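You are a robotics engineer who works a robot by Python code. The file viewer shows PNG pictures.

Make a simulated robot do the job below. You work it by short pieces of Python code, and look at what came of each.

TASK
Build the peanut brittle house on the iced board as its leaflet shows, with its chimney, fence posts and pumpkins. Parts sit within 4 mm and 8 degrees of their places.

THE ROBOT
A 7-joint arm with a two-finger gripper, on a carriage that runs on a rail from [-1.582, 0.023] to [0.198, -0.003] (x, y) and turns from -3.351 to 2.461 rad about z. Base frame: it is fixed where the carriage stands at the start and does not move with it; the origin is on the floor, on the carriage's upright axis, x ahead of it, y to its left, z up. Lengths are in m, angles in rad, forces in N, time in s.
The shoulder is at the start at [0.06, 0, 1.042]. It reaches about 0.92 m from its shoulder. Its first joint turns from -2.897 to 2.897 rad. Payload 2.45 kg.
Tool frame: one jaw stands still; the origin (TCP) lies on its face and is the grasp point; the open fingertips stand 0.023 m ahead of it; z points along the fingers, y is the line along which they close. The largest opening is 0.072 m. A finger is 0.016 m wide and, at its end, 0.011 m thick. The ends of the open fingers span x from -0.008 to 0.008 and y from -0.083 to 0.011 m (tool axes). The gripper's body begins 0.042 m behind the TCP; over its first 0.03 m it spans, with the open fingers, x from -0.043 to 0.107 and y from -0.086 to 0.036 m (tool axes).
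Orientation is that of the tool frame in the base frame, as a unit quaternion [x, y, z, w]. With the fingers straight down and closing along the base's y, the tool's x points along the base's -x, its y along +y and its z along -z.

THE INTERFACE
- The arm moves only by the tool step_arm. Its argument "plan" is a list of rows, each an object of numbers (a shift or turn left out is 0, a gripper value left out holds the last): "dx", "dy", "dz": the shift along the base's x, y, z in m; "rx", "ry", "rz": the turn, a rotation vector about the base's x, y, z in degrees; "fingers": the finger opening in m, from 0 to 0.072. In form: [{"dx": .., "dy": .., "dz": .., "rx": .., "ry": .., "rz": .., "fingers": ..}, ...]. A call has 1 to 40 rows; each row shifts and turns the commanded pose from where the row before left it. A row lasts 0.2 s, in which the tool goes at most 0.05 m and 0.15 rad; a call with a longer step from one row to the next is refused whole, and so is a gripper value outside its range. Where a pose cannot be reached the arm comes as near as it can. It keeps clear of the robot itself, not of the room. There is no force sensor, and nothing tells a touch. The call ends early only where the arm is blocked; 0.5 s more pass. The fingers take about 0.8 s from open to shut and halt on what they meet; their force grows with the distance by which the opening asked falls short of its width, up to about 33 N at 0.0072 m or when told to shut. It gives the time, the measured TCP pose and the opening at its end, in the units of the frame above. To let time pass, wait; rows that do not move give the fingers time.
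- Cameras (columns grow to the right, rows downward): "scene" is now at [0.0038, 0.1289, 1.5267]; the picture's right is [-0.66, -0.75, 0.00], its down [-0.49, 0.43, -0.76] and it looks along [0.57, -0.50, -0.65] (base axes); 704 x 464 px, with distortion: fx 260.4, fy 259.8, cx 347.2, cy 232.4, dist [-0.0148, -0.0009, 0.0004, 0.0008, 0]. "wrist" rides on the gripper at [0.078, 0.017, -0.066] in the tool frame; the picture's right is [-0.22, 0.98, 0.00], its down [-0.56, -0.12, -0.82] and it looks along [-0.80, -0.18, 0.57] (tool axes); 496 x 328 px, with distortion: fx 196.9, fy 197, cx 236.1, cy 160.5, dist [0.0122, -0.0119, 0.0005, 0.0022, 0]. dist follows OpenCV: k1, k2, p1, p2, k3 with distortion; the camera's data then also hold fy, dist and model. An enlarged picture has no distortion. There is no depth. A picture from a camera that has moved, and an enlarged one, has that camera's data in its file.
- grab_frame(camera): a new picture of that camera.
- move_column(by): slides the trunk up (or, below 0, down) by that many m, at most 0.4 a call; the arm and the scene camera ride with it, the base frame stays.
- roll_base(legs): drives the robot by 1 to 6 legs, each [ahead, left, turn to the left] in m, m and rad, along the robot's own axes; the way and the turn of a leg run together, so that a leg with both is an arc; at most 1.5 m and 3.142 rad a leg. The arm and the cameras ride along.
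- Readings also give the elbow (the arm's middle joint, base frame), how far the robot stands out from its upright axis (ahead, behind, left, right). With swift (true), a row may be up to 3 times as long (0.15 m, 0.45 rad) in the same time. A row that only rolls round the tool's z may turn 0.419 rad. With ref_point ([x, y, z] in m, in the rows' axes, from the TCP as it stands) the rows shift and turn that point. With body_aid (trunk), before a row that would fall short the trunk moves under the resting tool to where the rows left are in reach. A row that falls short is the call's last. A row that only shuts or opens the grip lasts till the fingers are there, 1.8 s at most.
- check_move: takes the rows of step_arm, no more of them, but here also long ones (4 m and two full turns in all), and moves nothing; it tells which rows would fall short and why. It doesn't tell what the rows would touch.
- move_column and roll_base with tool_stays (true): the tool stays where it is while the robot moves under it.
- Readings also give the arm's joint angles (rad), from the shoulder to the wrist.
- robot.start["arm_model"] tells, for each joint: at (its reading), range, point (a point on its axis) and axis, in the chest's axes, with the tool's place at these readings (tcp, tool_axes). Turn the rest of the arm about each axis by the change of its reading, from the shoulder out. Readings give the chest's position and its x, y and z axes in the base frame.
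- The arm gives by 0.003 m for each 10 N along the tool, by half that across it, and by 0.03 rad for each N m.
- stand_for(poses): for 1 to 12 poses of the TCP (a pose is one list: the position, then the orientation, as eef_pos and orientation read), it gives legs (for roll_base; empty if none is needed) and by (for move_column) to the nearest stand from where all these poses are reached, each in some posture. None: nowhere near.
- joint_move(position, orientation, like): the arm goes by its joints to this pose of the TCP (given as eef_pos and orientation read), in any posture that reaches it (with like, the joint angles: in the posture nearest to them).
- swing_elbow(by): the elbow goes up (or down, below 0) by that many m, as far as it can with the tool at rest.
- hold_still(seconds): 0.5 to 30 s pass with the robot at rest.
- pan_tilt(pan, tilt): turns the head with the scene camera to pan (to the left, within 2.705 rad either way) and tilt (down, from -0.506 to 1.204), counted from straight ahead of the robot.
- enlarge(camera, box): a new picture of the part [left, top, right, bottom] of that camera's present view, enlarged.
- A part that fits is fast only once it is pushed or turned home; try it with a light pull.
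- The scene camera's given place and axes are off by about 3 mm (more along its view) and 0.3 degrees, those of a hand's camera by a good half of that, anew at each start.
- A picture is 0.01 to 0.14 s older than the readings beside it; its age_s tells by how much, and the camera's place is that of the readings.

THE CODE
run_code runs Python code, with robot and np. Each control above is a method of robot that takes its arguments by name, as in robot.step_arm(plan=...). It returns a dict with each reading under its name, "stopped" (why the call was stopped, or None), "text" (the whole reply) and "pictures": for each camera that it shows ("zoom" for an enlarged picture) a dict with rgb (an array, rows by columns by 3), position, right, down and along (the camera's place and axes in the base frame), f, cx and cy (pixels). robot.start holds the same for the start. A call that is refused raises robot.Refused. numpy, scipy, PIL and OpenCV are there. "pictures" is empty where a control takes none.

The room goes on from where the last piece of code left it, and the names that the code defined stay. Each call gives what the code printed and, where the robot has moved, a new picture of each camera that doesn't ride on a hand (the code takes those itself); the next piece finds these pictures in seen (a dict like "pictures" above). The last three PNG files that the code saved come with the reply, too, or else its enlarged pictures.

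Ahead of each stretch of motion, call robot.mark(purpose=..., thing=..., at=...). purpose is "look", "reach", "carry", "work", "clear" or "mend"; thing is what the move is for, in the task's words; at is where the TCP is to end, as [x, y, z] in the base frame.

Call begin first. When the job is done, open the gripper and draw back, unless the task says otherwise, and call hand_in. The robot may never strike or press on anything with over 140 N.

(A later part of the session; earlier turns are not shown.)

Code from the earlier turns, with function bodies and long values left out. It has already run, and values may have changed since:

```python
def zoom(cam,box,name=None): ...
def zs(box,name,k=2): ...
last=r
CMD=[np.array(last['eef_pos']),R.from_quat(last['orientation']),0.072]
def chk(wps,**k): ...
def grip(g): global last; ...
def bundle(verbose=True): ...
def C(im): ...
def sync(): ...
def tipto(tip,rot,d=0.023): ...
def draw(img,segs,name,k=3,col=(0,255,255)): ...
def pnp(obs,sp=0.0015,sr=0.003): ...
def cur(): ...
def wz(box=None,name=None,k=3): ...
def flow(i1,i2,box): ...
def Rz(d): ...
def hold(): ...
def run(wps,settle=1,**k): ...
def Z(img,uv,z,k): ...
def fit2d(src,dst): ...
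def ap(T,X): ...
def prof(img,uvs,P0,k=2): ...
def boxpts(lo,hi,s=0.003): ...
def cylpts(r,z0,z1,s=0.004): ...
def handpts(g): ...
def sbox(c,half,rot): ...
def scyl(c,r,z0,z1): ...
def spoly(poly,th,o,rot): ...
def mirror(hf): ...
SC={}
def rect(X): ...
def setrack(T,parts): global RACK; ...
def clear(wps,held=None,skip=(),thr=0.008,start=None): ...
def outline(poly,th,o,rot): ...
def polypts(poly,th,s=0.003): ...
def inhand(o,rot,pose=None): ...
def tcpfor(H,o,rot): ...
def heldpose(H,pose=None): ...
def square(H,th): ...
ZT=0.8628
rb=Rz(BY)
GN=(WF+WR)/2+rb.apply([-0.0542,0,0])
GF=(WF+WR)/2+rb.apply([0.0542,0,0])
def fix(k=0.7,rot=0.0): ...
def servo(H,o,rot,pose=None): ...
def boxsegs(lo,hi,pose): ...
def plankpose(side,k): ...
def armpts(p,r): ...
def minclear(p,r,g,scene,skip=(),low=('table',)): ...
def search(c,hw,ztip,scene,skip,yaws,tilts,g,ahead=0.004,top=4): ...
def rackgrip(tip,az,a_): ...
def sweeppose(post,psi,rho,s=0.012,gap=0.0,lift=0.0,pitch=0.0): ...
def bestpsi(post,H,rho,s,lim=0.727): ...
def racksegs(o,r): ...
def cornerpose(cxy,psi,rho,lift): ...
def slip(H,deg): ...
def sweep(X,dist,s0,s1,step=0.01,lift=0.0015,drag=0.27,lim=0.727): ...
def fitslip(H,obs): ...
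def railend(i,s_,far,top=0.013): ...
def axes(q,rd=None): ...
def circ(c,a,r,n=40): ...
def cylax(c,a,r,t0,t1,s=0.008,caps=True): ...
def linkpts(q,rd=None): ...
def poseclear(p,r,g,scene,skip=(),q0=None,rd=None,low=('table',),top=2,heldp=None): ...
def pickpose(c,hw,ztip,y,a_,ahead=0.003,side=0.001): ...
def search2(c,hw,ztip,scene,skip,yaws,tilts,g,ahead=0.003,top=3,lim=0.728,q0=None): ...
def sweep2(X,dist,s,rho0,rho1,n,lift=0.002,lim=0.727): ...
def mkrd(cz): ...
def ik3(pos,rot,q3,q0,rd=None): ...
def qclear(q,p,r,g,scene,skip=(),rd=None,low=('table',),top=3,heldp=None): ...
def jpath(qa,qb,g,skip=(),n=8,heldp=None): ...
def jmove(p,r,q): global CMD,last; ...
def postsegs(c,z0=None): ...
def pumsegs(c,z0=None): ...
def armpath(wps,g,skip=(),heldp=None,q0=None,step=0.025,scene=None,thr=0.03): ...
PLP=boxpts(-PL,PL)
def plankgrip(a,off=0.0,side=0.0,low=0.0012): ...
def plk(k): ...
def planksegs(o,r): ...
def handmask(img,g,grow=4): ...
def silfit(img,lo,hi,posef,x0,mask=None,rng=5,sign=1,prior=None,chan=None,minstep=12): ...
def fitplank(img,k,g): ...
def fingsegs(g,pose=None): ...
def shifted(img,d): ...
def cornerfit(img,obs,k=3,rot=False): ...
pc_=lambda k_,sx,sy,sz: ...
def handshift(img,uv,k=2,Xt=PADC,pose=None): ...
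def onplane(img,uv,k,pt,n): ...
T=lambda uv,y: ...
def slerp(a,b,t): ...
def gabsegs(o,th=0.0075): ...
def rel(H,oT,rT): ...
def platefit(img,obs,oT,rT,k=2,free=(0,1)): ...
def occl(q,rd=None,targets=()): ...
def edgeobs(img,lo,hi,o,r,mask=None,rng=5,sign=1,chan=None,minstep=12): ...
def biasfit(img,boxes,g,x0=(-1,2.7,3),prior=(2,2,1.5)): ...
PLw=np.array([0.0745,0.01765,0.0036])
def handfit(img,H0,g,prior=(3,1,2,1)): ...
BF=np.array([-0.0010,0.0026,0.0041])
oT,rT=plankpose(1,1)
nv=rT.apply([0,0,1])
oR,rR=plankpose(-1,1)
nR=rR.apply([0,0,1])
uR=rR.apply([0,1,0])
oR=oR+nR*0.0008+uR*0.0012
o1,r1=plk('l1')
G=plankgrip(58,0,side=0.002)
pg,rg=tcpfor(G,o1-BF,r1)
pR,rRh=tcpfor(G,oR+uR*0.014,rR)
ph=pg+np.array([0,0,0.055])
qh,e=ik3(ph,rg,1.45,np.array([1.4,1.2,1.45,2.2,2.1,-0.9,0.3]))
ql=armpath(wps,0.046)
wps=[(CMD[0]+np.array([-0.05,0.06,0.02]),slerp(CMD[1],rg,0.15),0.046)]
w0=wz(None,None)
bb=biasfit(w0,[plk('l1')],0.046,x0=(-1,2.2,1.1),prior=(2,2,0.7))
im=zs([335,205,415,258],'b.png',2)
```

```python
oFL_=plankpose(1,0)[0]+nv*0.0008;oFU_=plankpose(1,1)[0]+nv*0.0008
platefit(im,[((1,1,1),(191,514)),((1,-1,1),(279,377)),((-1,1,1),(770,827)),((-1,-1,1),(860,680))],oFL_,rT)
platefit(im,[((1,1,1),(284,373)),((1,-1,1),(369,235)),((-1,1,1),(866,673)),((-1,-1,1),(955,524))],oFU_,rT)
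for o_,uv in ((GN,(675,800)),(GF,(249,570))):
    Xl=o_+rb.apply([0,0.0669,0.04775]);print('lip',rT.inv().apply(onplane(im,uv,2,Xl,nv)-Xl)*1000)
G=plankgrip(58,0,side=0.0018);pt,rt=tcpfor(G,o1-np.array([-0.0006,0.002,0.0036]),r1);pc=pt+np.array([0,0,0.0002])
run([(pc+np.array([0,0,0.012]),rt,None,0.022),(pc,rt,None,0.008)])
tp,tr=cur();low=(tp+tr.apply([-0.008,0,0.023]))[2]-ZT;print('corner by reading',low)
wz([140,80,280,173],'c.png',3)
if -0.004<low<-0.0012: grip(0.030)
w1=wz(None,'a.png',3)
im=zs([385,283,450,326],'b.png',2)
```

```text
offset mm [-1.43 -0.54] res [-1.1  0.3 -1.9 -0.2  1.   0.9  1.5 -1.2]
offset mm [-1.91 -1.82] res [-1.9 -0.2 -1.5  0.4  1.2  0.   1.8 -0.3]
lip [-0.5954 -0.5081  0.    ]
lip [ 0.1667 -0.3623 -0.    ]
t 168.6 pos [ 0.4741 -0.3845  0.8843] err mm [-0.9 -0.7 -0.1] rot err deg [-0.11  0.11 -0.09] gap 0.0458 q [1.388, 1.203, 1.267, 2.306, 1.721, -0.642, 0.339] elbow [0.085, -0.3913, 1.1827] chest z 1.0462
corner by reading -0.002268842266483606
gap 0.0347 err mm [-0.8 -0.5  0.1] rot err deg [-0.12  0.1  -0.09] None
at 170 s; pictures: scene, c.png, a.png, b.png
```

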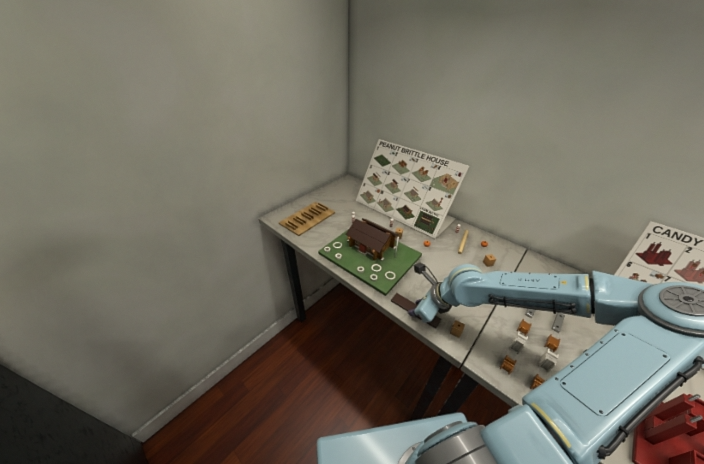

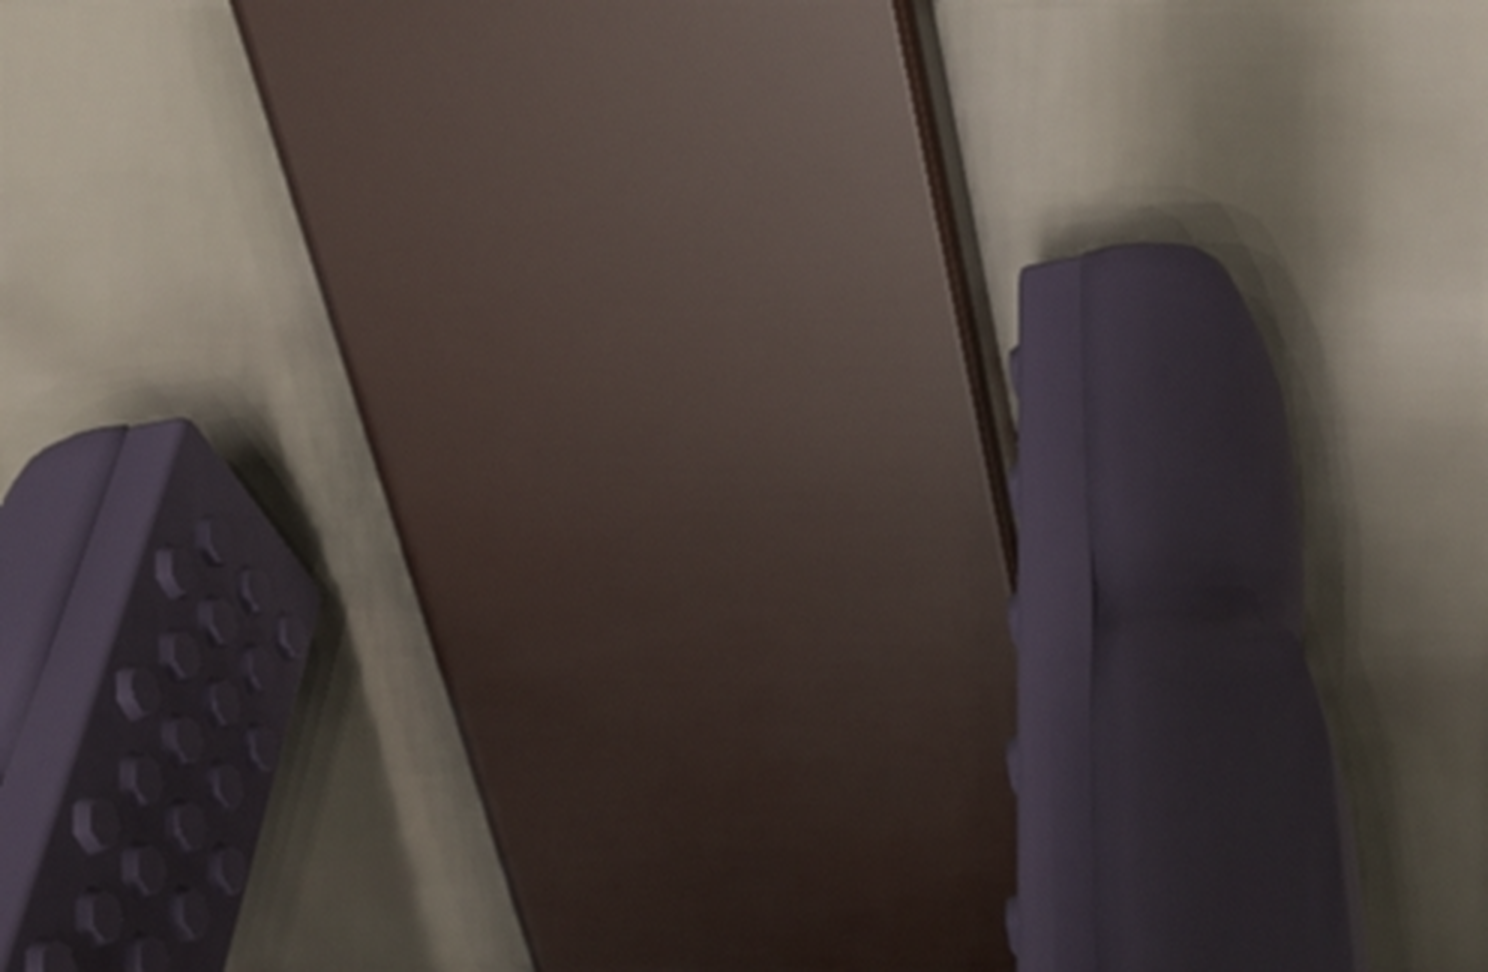

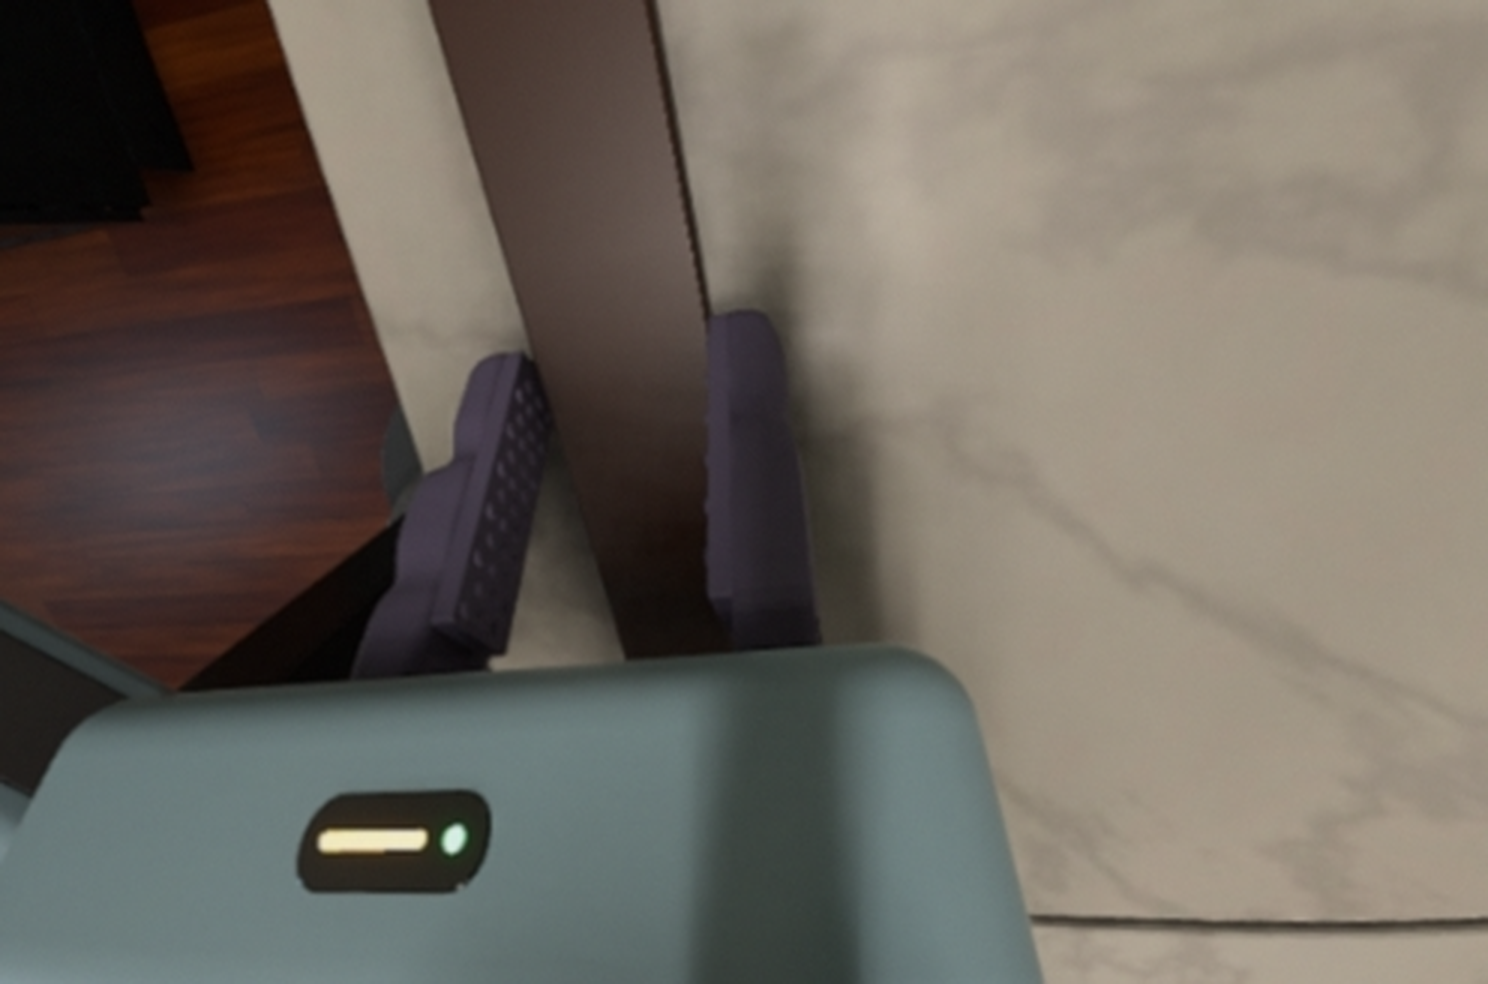

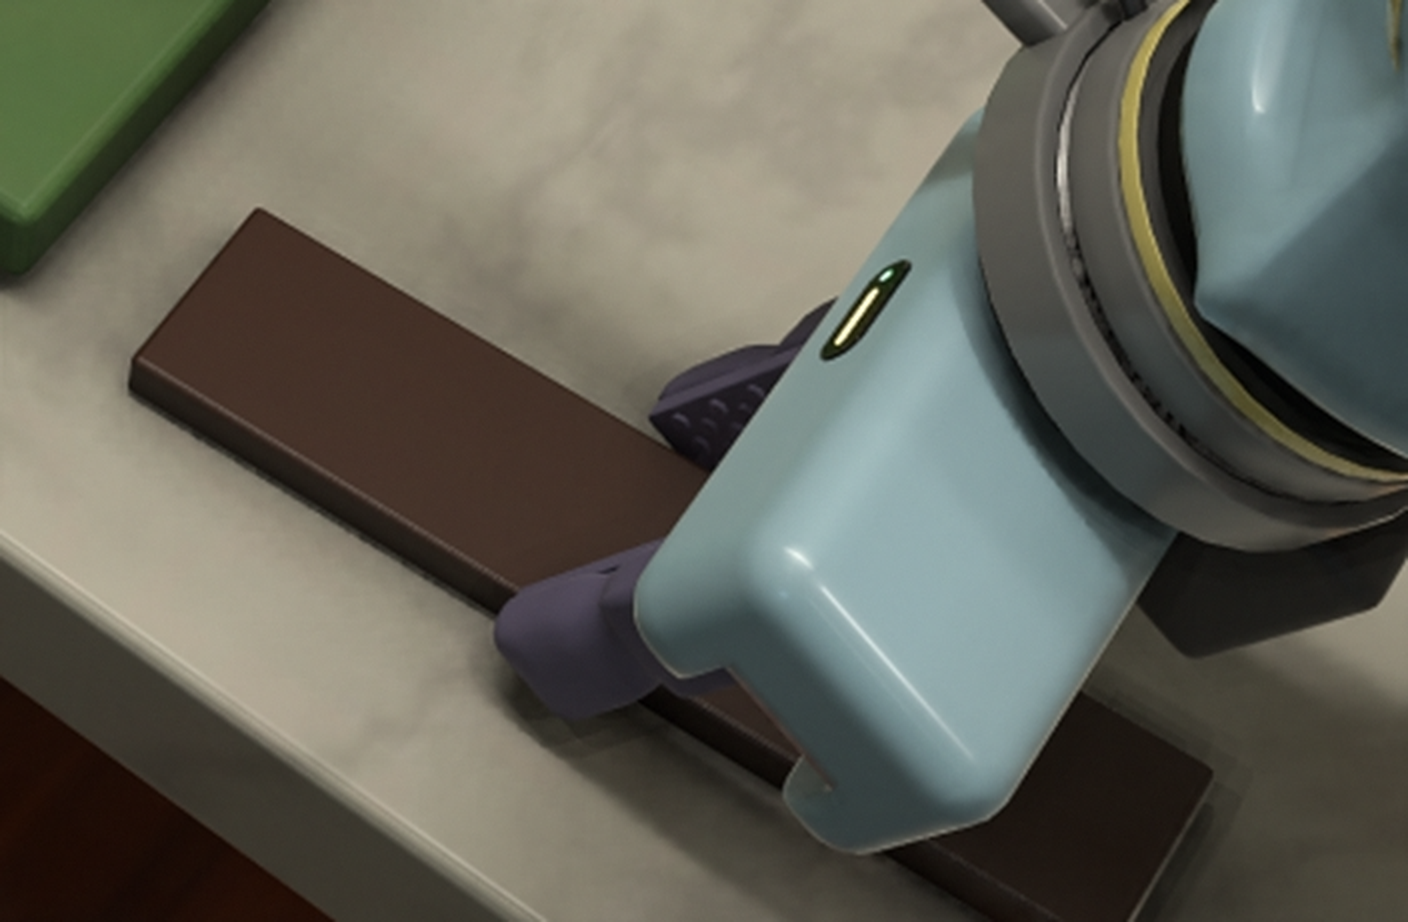

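```python
hp_=handshift(im,(649,417));print(hp_[0]-cur()[0]);yv=hp_[1].as_matrix()[:,1]
Hr=square(inhand(o1,r1),0.035)[1]
cs=[]
for nm,uv,y in (('far right top',(258,207),0.0004),('near right top',(1214,772),0.0004),('far left top',(135,355),-0.0346),('far left bot',(129,387),-0.0346)):
    Xt=hp_[1].inv().apply(onplane(im,uv,2,hp_[0]+yv*y,yv)-hp_[0]);cs.append(Hr.inv().apply(Xt));print(nm,np.round(cs[-1],4))
H=[Hr.apply([(cs[0][0]+cs[1][0])/2-0.0003,0.0172,(cs[0][2]+cs[1][2])/2-0.0034]),Hr];print(H[0],inhand(o1-np.array([-0.0006,0.002,0.0036]),r1)[0])
held=(H[1].apply(PLP)+H[0],0.035);SC.pop('l1',None)
oT,rT,nv,upv=oR,rR,nR,uR;xv=rT.apply([1,0,0]);o0,r0=heldpose(H)
wps=[(CMD[0]+np.array([0.002,0,0.02]),CMD[1],None,0.02),tcpfor(H,o0+np.array([0.02,-0.03,0.09]),slerp(r0,rT,0.15)),tcpfor(H,np.array([0.57,-0.46,1.012]),slerp(r0,rT,0.5)),tcpfor(H,oT+upv*0.014+np.array([-0.035,-0.002,0.048]),slerp(r0,rT,0.95)),tcpfor(H,oT+upv*0.014+nv*0.012,rT)+(None,0.022)]
clear(wps,held,thr=0.025);chk(wps);armpath(wps,0.035)
```

```text
[ 0.0003 -0.0008  0.0006]
far right top [ 0.0818 -0.0004 -0.0187]
near right top [-0.0675 -0.0004 -0.0192]
far left top [ 0.0816  0.0346 -0.0178]
far left bot [ 0.0817  0.0346 -0.0254]
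[-0.006  -0.0172  0.0226] [-0.0048 -0.0197  0.0224]
clearance [(('held', 'table'), (0.0004, '1/71')), (('fix', 'table'), (0.0028, '1/71')), (('mov', 'table'), (0.0028, '1/71')), (('fix', 'rl'), (0.0086, '71/71')), (('held', 'fu'), (0.0125, '71/71')), (('held', 'gn'), (0.0128, '71/71')), (('held', 'gf'), (0.0128, '71/71')), (('mov', 'fu'), (0.0151, '71/71')), (('held', 'rl'), (0.0162, '71/71')), (('held', 'board'), (0.0175, '5/71')), (('held', 'pin'), (0.0206, '67/71')), (('fix', 'pin'), (0.0237, '49/71')), (('fix', 'wr'), (0.0246, '71/71'))]
14 rows; max wrist dist 0.7223 every row is in reach
arm [] end q [ 0.52  1.52  1.73  0.57  2.86 -1.89  0.16] ik err 0.0
at 170 s; pictures: scene
```

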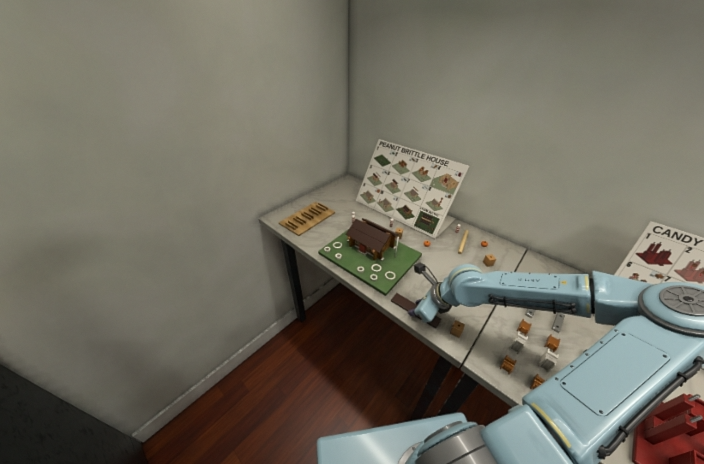

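```python
robot.mark(purpose='carry',thing='roof plank (rear upper)',at=[float(v) for v in tcpfor(H,oT+upv*0.014,rT)[0]])
run(wps);rel(H,oT,rT)
oRL=plankpose(-1,0)[0]+nv*0.0008+upv*0.0003
others=boxsegs(-PLw,PLw,(oRL,rT))+boxsegs(-PLw,PLw,(oFU_+plankpose(1,1)[1].apply([-0.0017,-0.0012,0]),plankpose(1,1)[1]))
w1=wz(None,'c.png',3);draw(w1,boxsegs(-PLw,PLw,heldpose(H))+others,'a.png',3)
im=zoom('scene',[345,205,415,251]);draw(im,boxsegs(-PLw,PLw,heldpose(H))+others,'b.png',2)
```

```text
t 173.1 pos [ 0.7417 -0.5383  0.983 ] err mm [-2.1  1.3 -0.6] rot err deg [-0.15  0.01  0.06] gap 0.0347 q [0.517, 1.614, 2.026, 0.618, 2.615, -1.983, 0.271] elbow [0.416, -0.41, 1.0521] chest z 1.0528
off (len,up,normal) mm [-2.1 14.7 10.7] deg [-0.15  0.05  0.05]
at 173 s; pictures: scene, c.png, a.png, b.png
```

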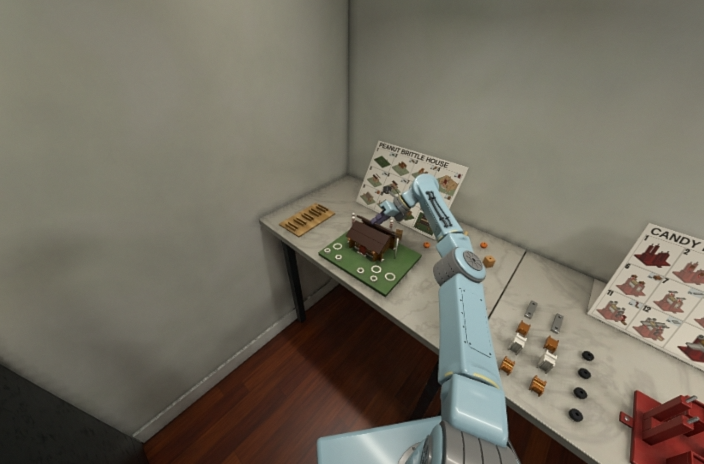

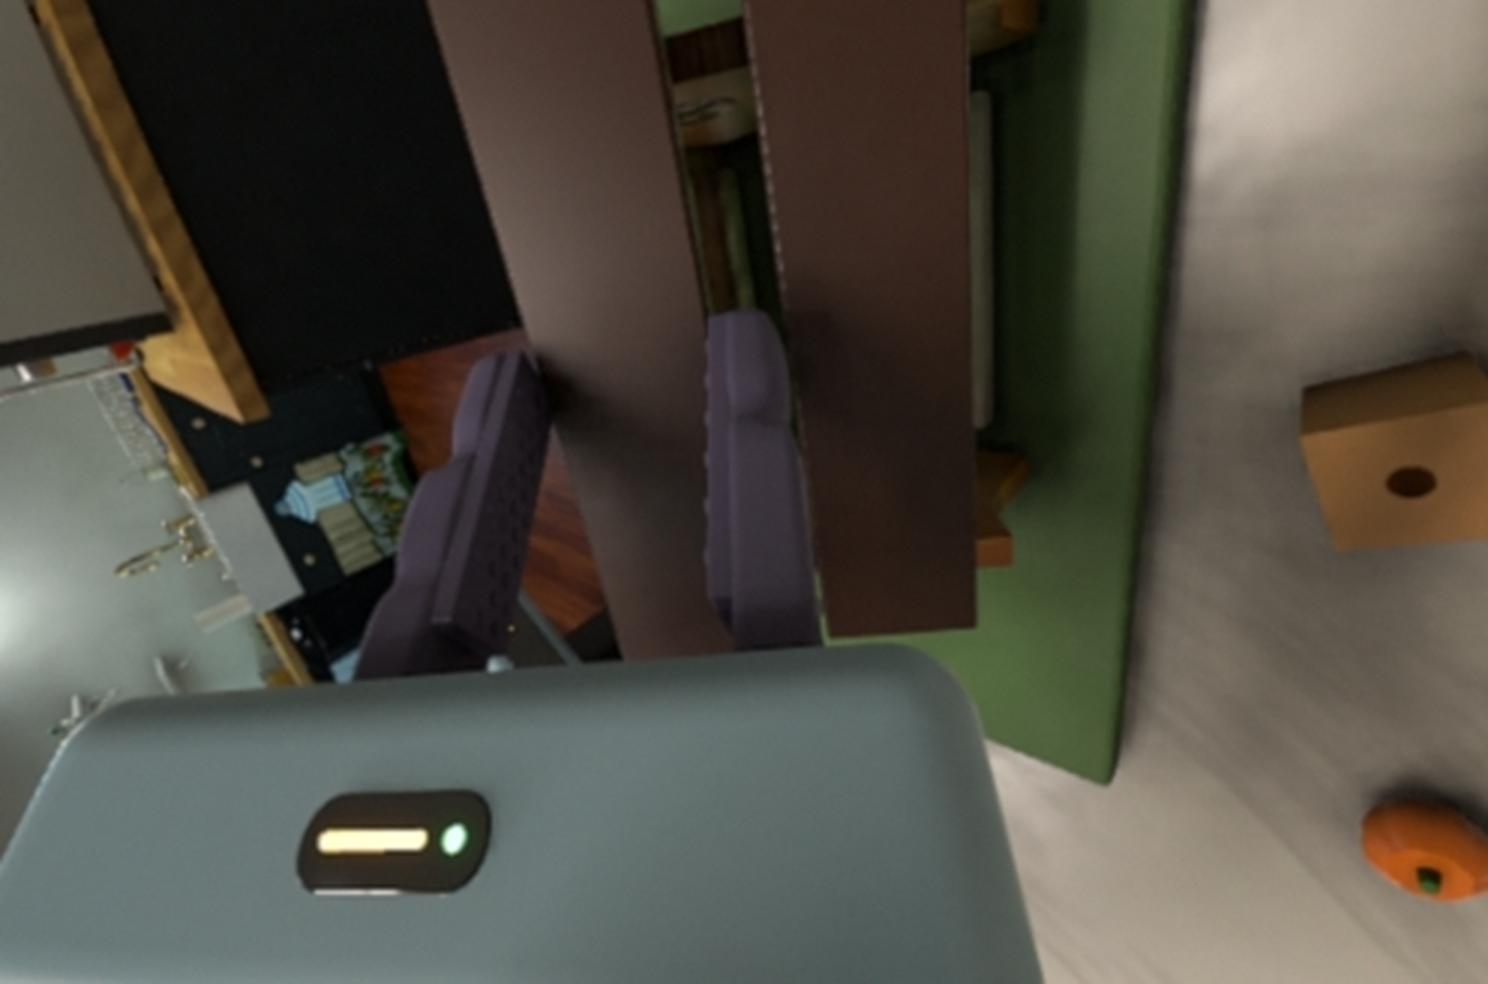

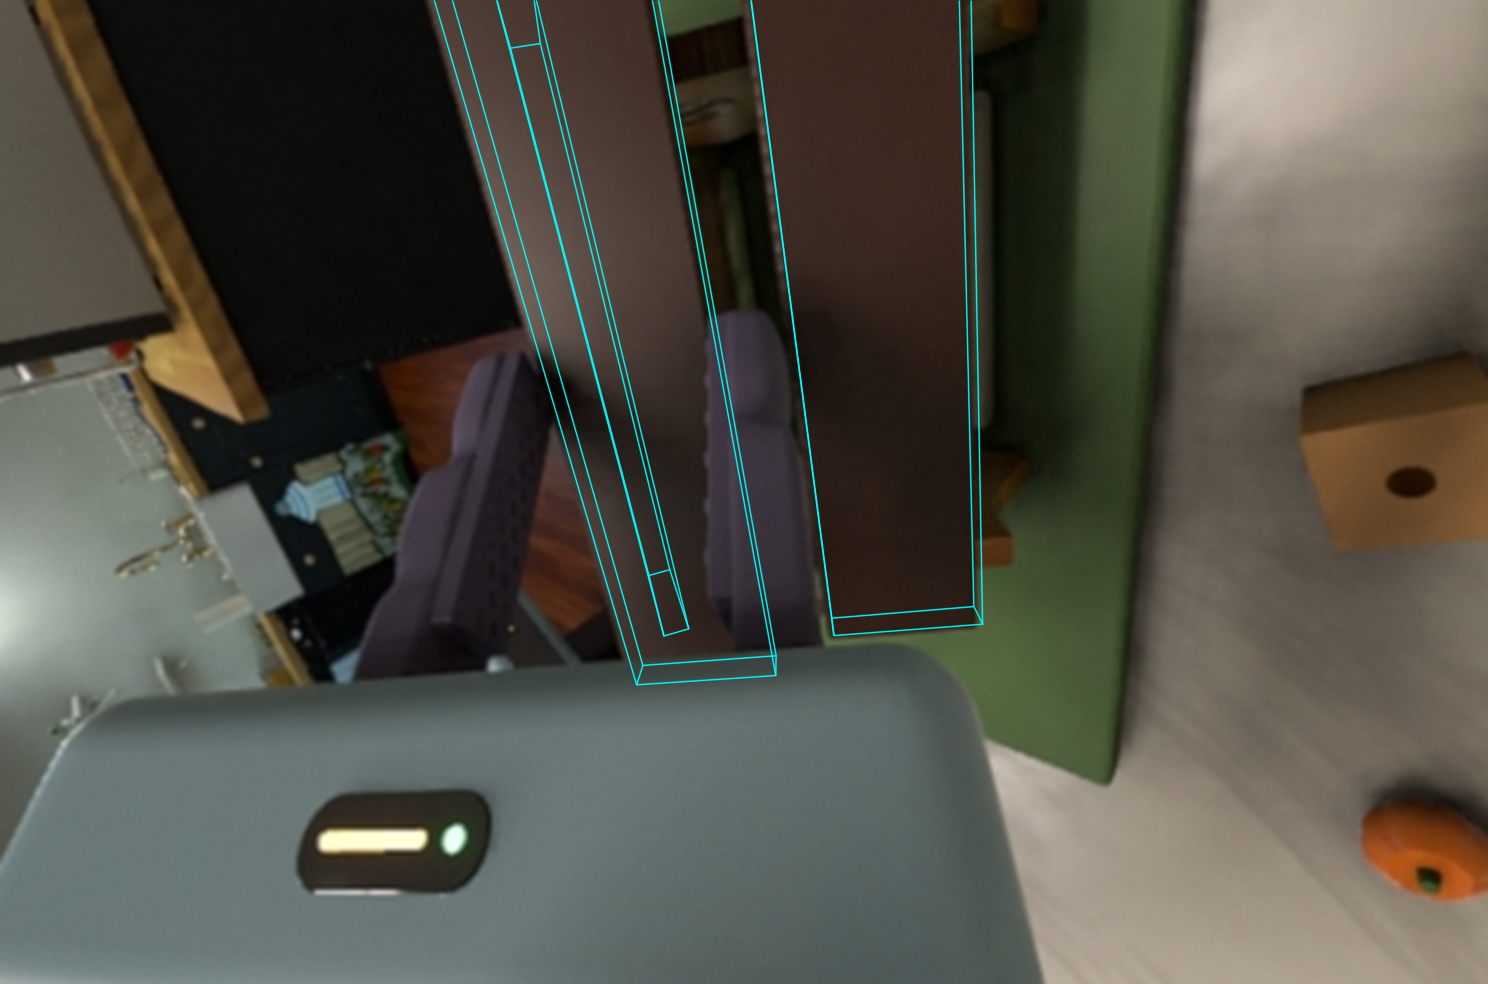

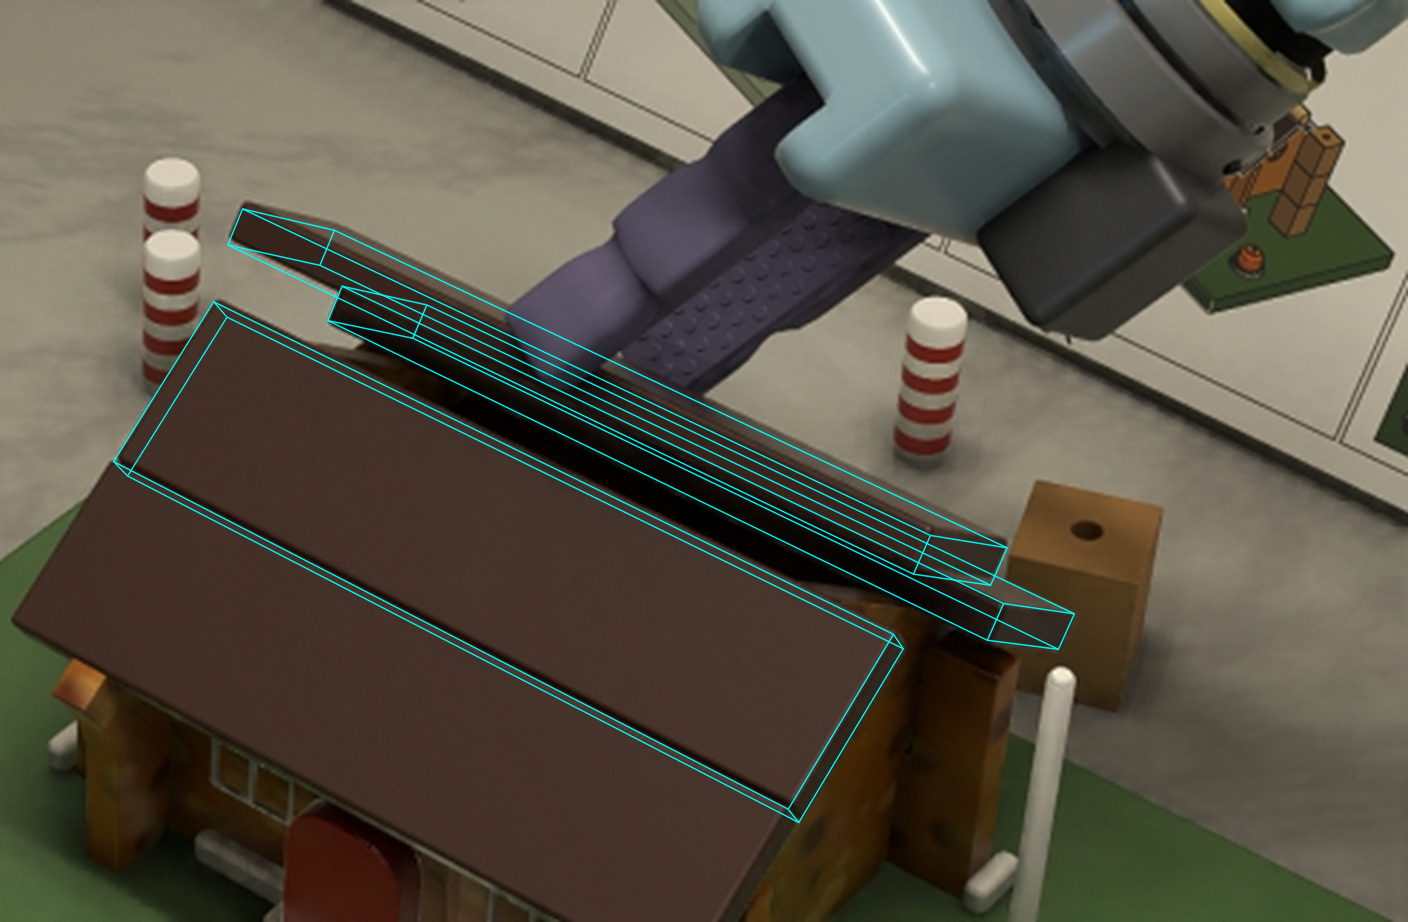

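```python
H[0]=H[0]+H[1].apply([0,0,0.0014])
run([(CMD[0]-nv*0.0105+xv*0.0015,CMD[1],None,0.005)]);rel(H,oT,rT)
w1=wz([170,40,330,147],'a.png',3)
im=zs([345,212,405,251],'c.png',2);draw(im,boxsegs(-PLw,PLw,heldpose(H))+others,'b.png',2)
```

```text
t 174.0 pos [ 0.7436 -0.5336  0.9723] err mm [-1.5 -0.2 -2.7] rot err deg [-0.1  -0.01 -0.02] gap 0.0347 q [0.531, 1.635, 2.019, 0.665, 2.595, -1.948, 0.271] elbow [0.4099, -0.4139, 1.0442] chest z 1.0528
off (len,up,normal) mm [ 0.  12.3  0.7] deg [-0.1  -0.02 -0.01]
at 174 s; pictures: scene, a.png, c.png, b.png
```

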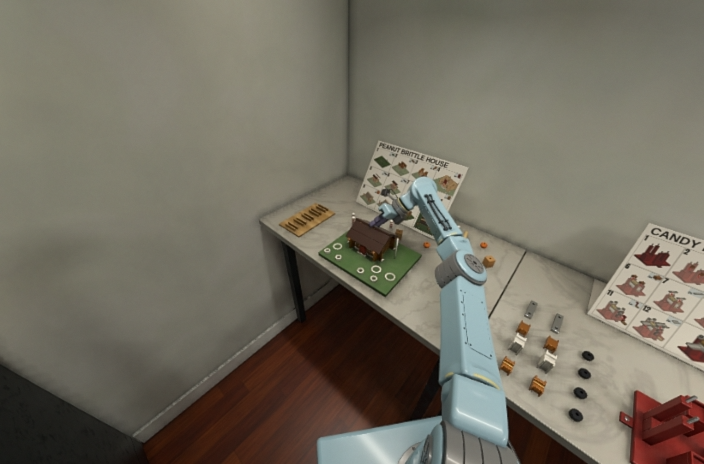

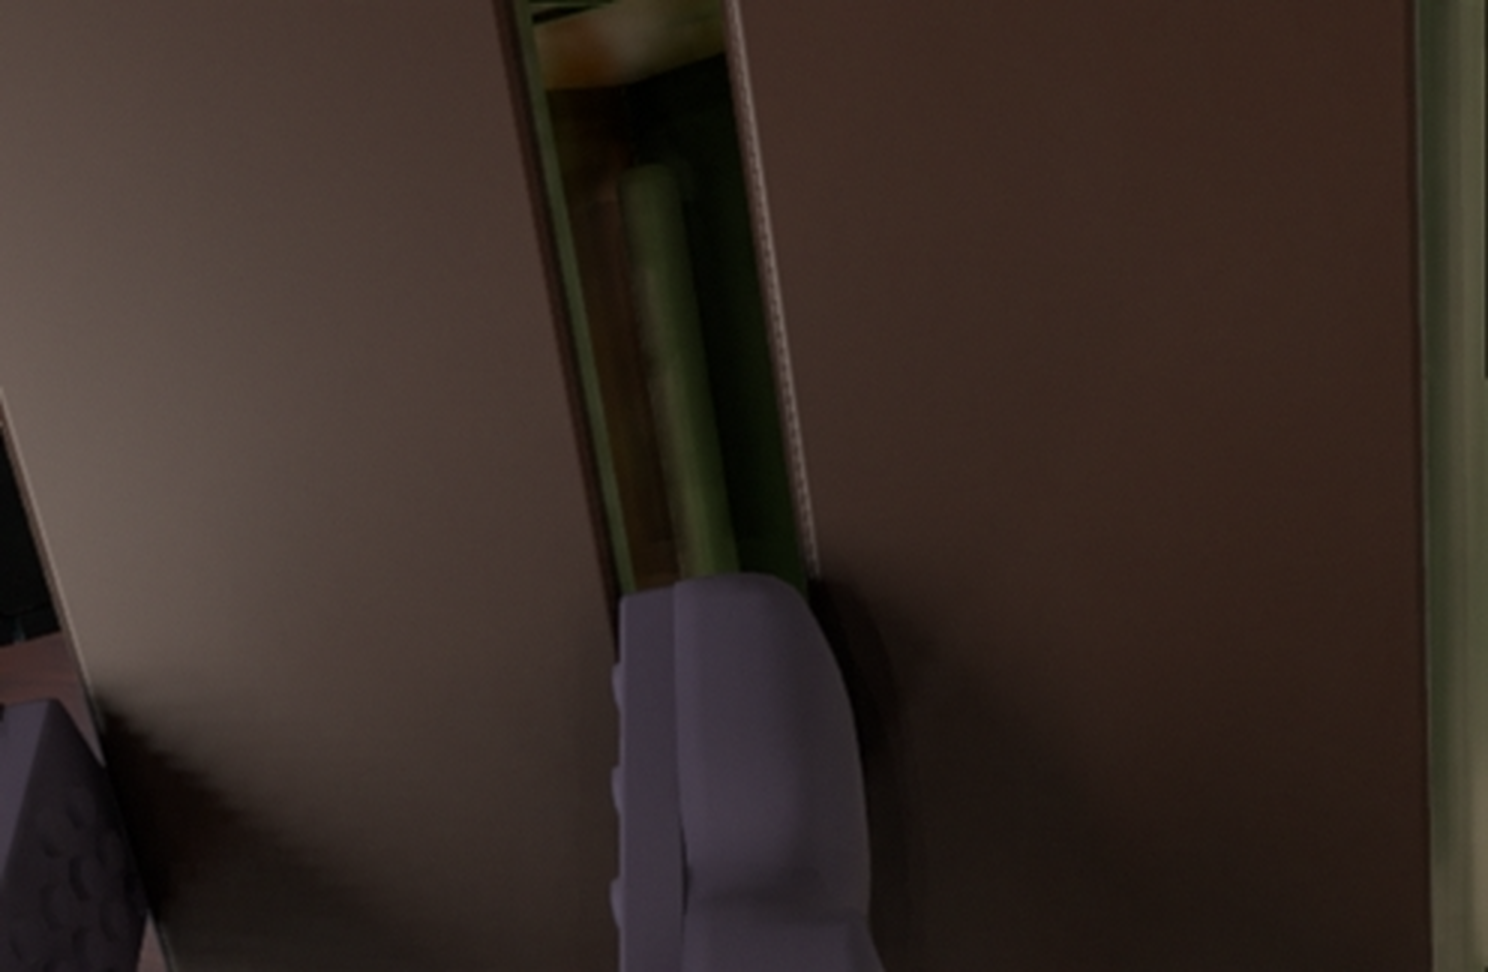

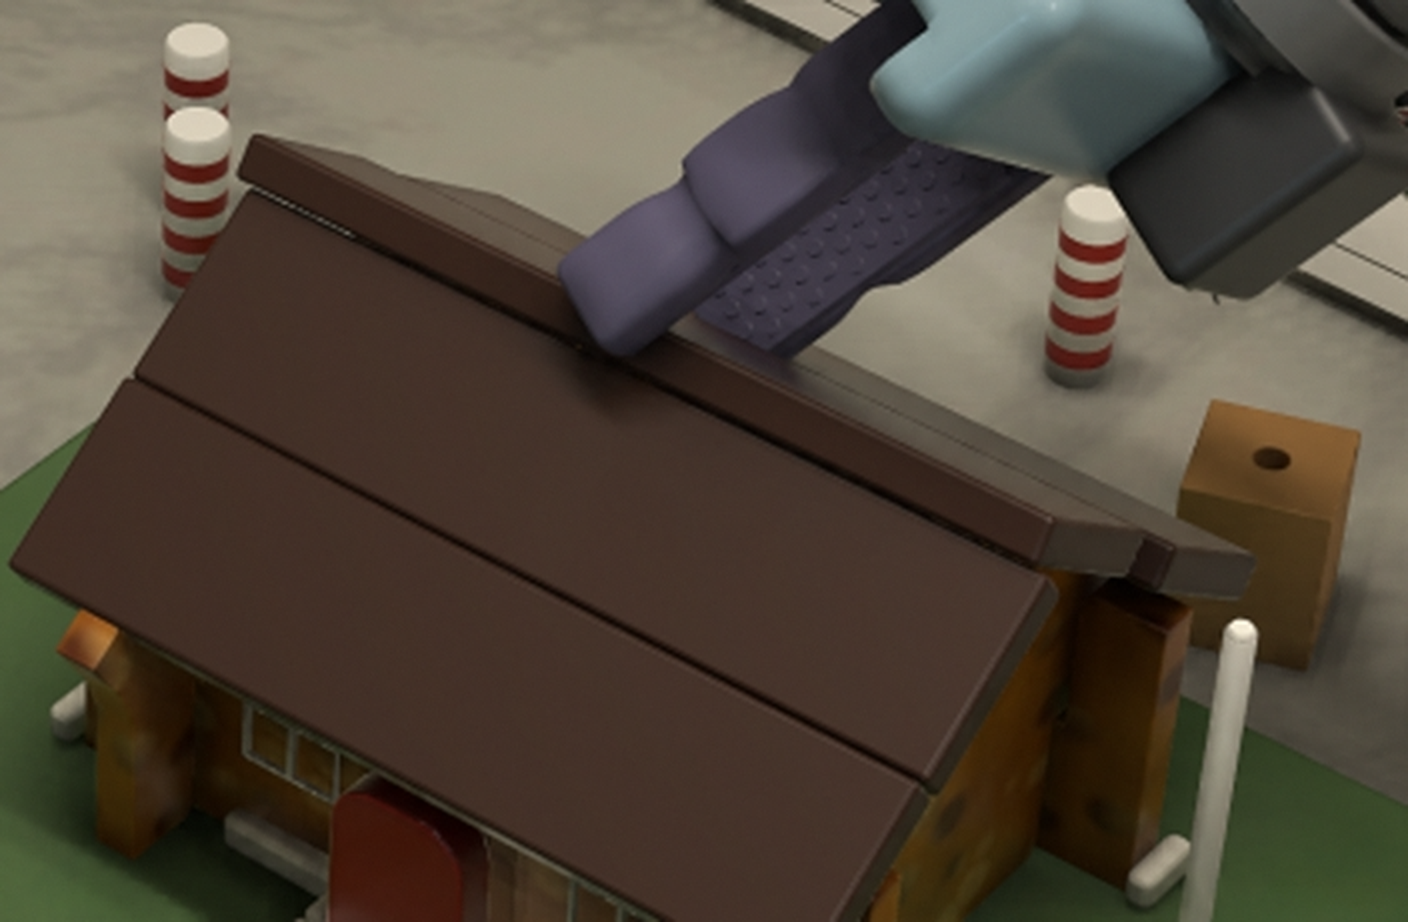

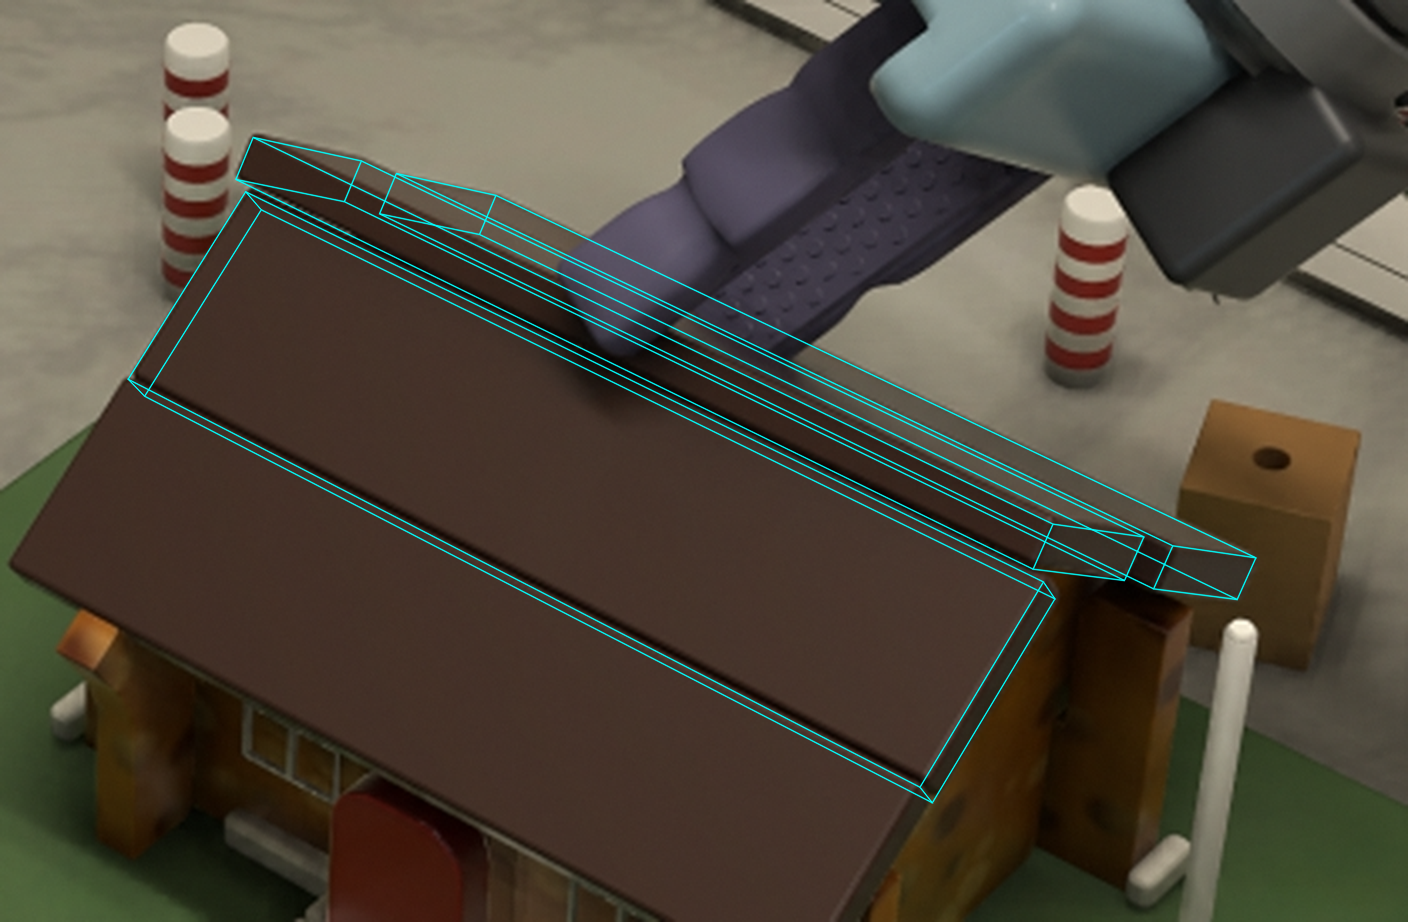

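```python
robot.mark(purpose='clear',thing='roof plank (rear upper)',at=[float(v) for v in CMD[0]+nv*0.022])
grip(0.042)
im0=zs([345,212,405,251],'c.png',2)
run([(CMD[0]+nv*0.012+upv*0.0006+np.array([-0.001,0,0]),CMD[1],None,0.004),(CMD[0]+nv*0.021+upv*0.002+np.array([-0.005,0,0]),CMD[1],None,0.01)])
w1=wz(None,'a.png',3)
im=zs([345,212,405,251],'b.png',2)
```

```text
gap 0.0416 err mm [-1.8  0.2 -2. ] rot err deg [-0.1  -0.02 -0.06] None
t 175.9 pos [ 0.739  -0.542   0.9918] err mm [-1.4  1.9 -1.5] rot err deg [-0.09 -0.13 -0.08] gap 0.0419 q [0.51, 1.593, 2.023, 0.579, 2.641, -2.007, 0.269] elbow [0.4183, -0.4089, 1.0603] chest z 1.0528
at 176 s; pictures: scene, c.png, a.png, b.png
```

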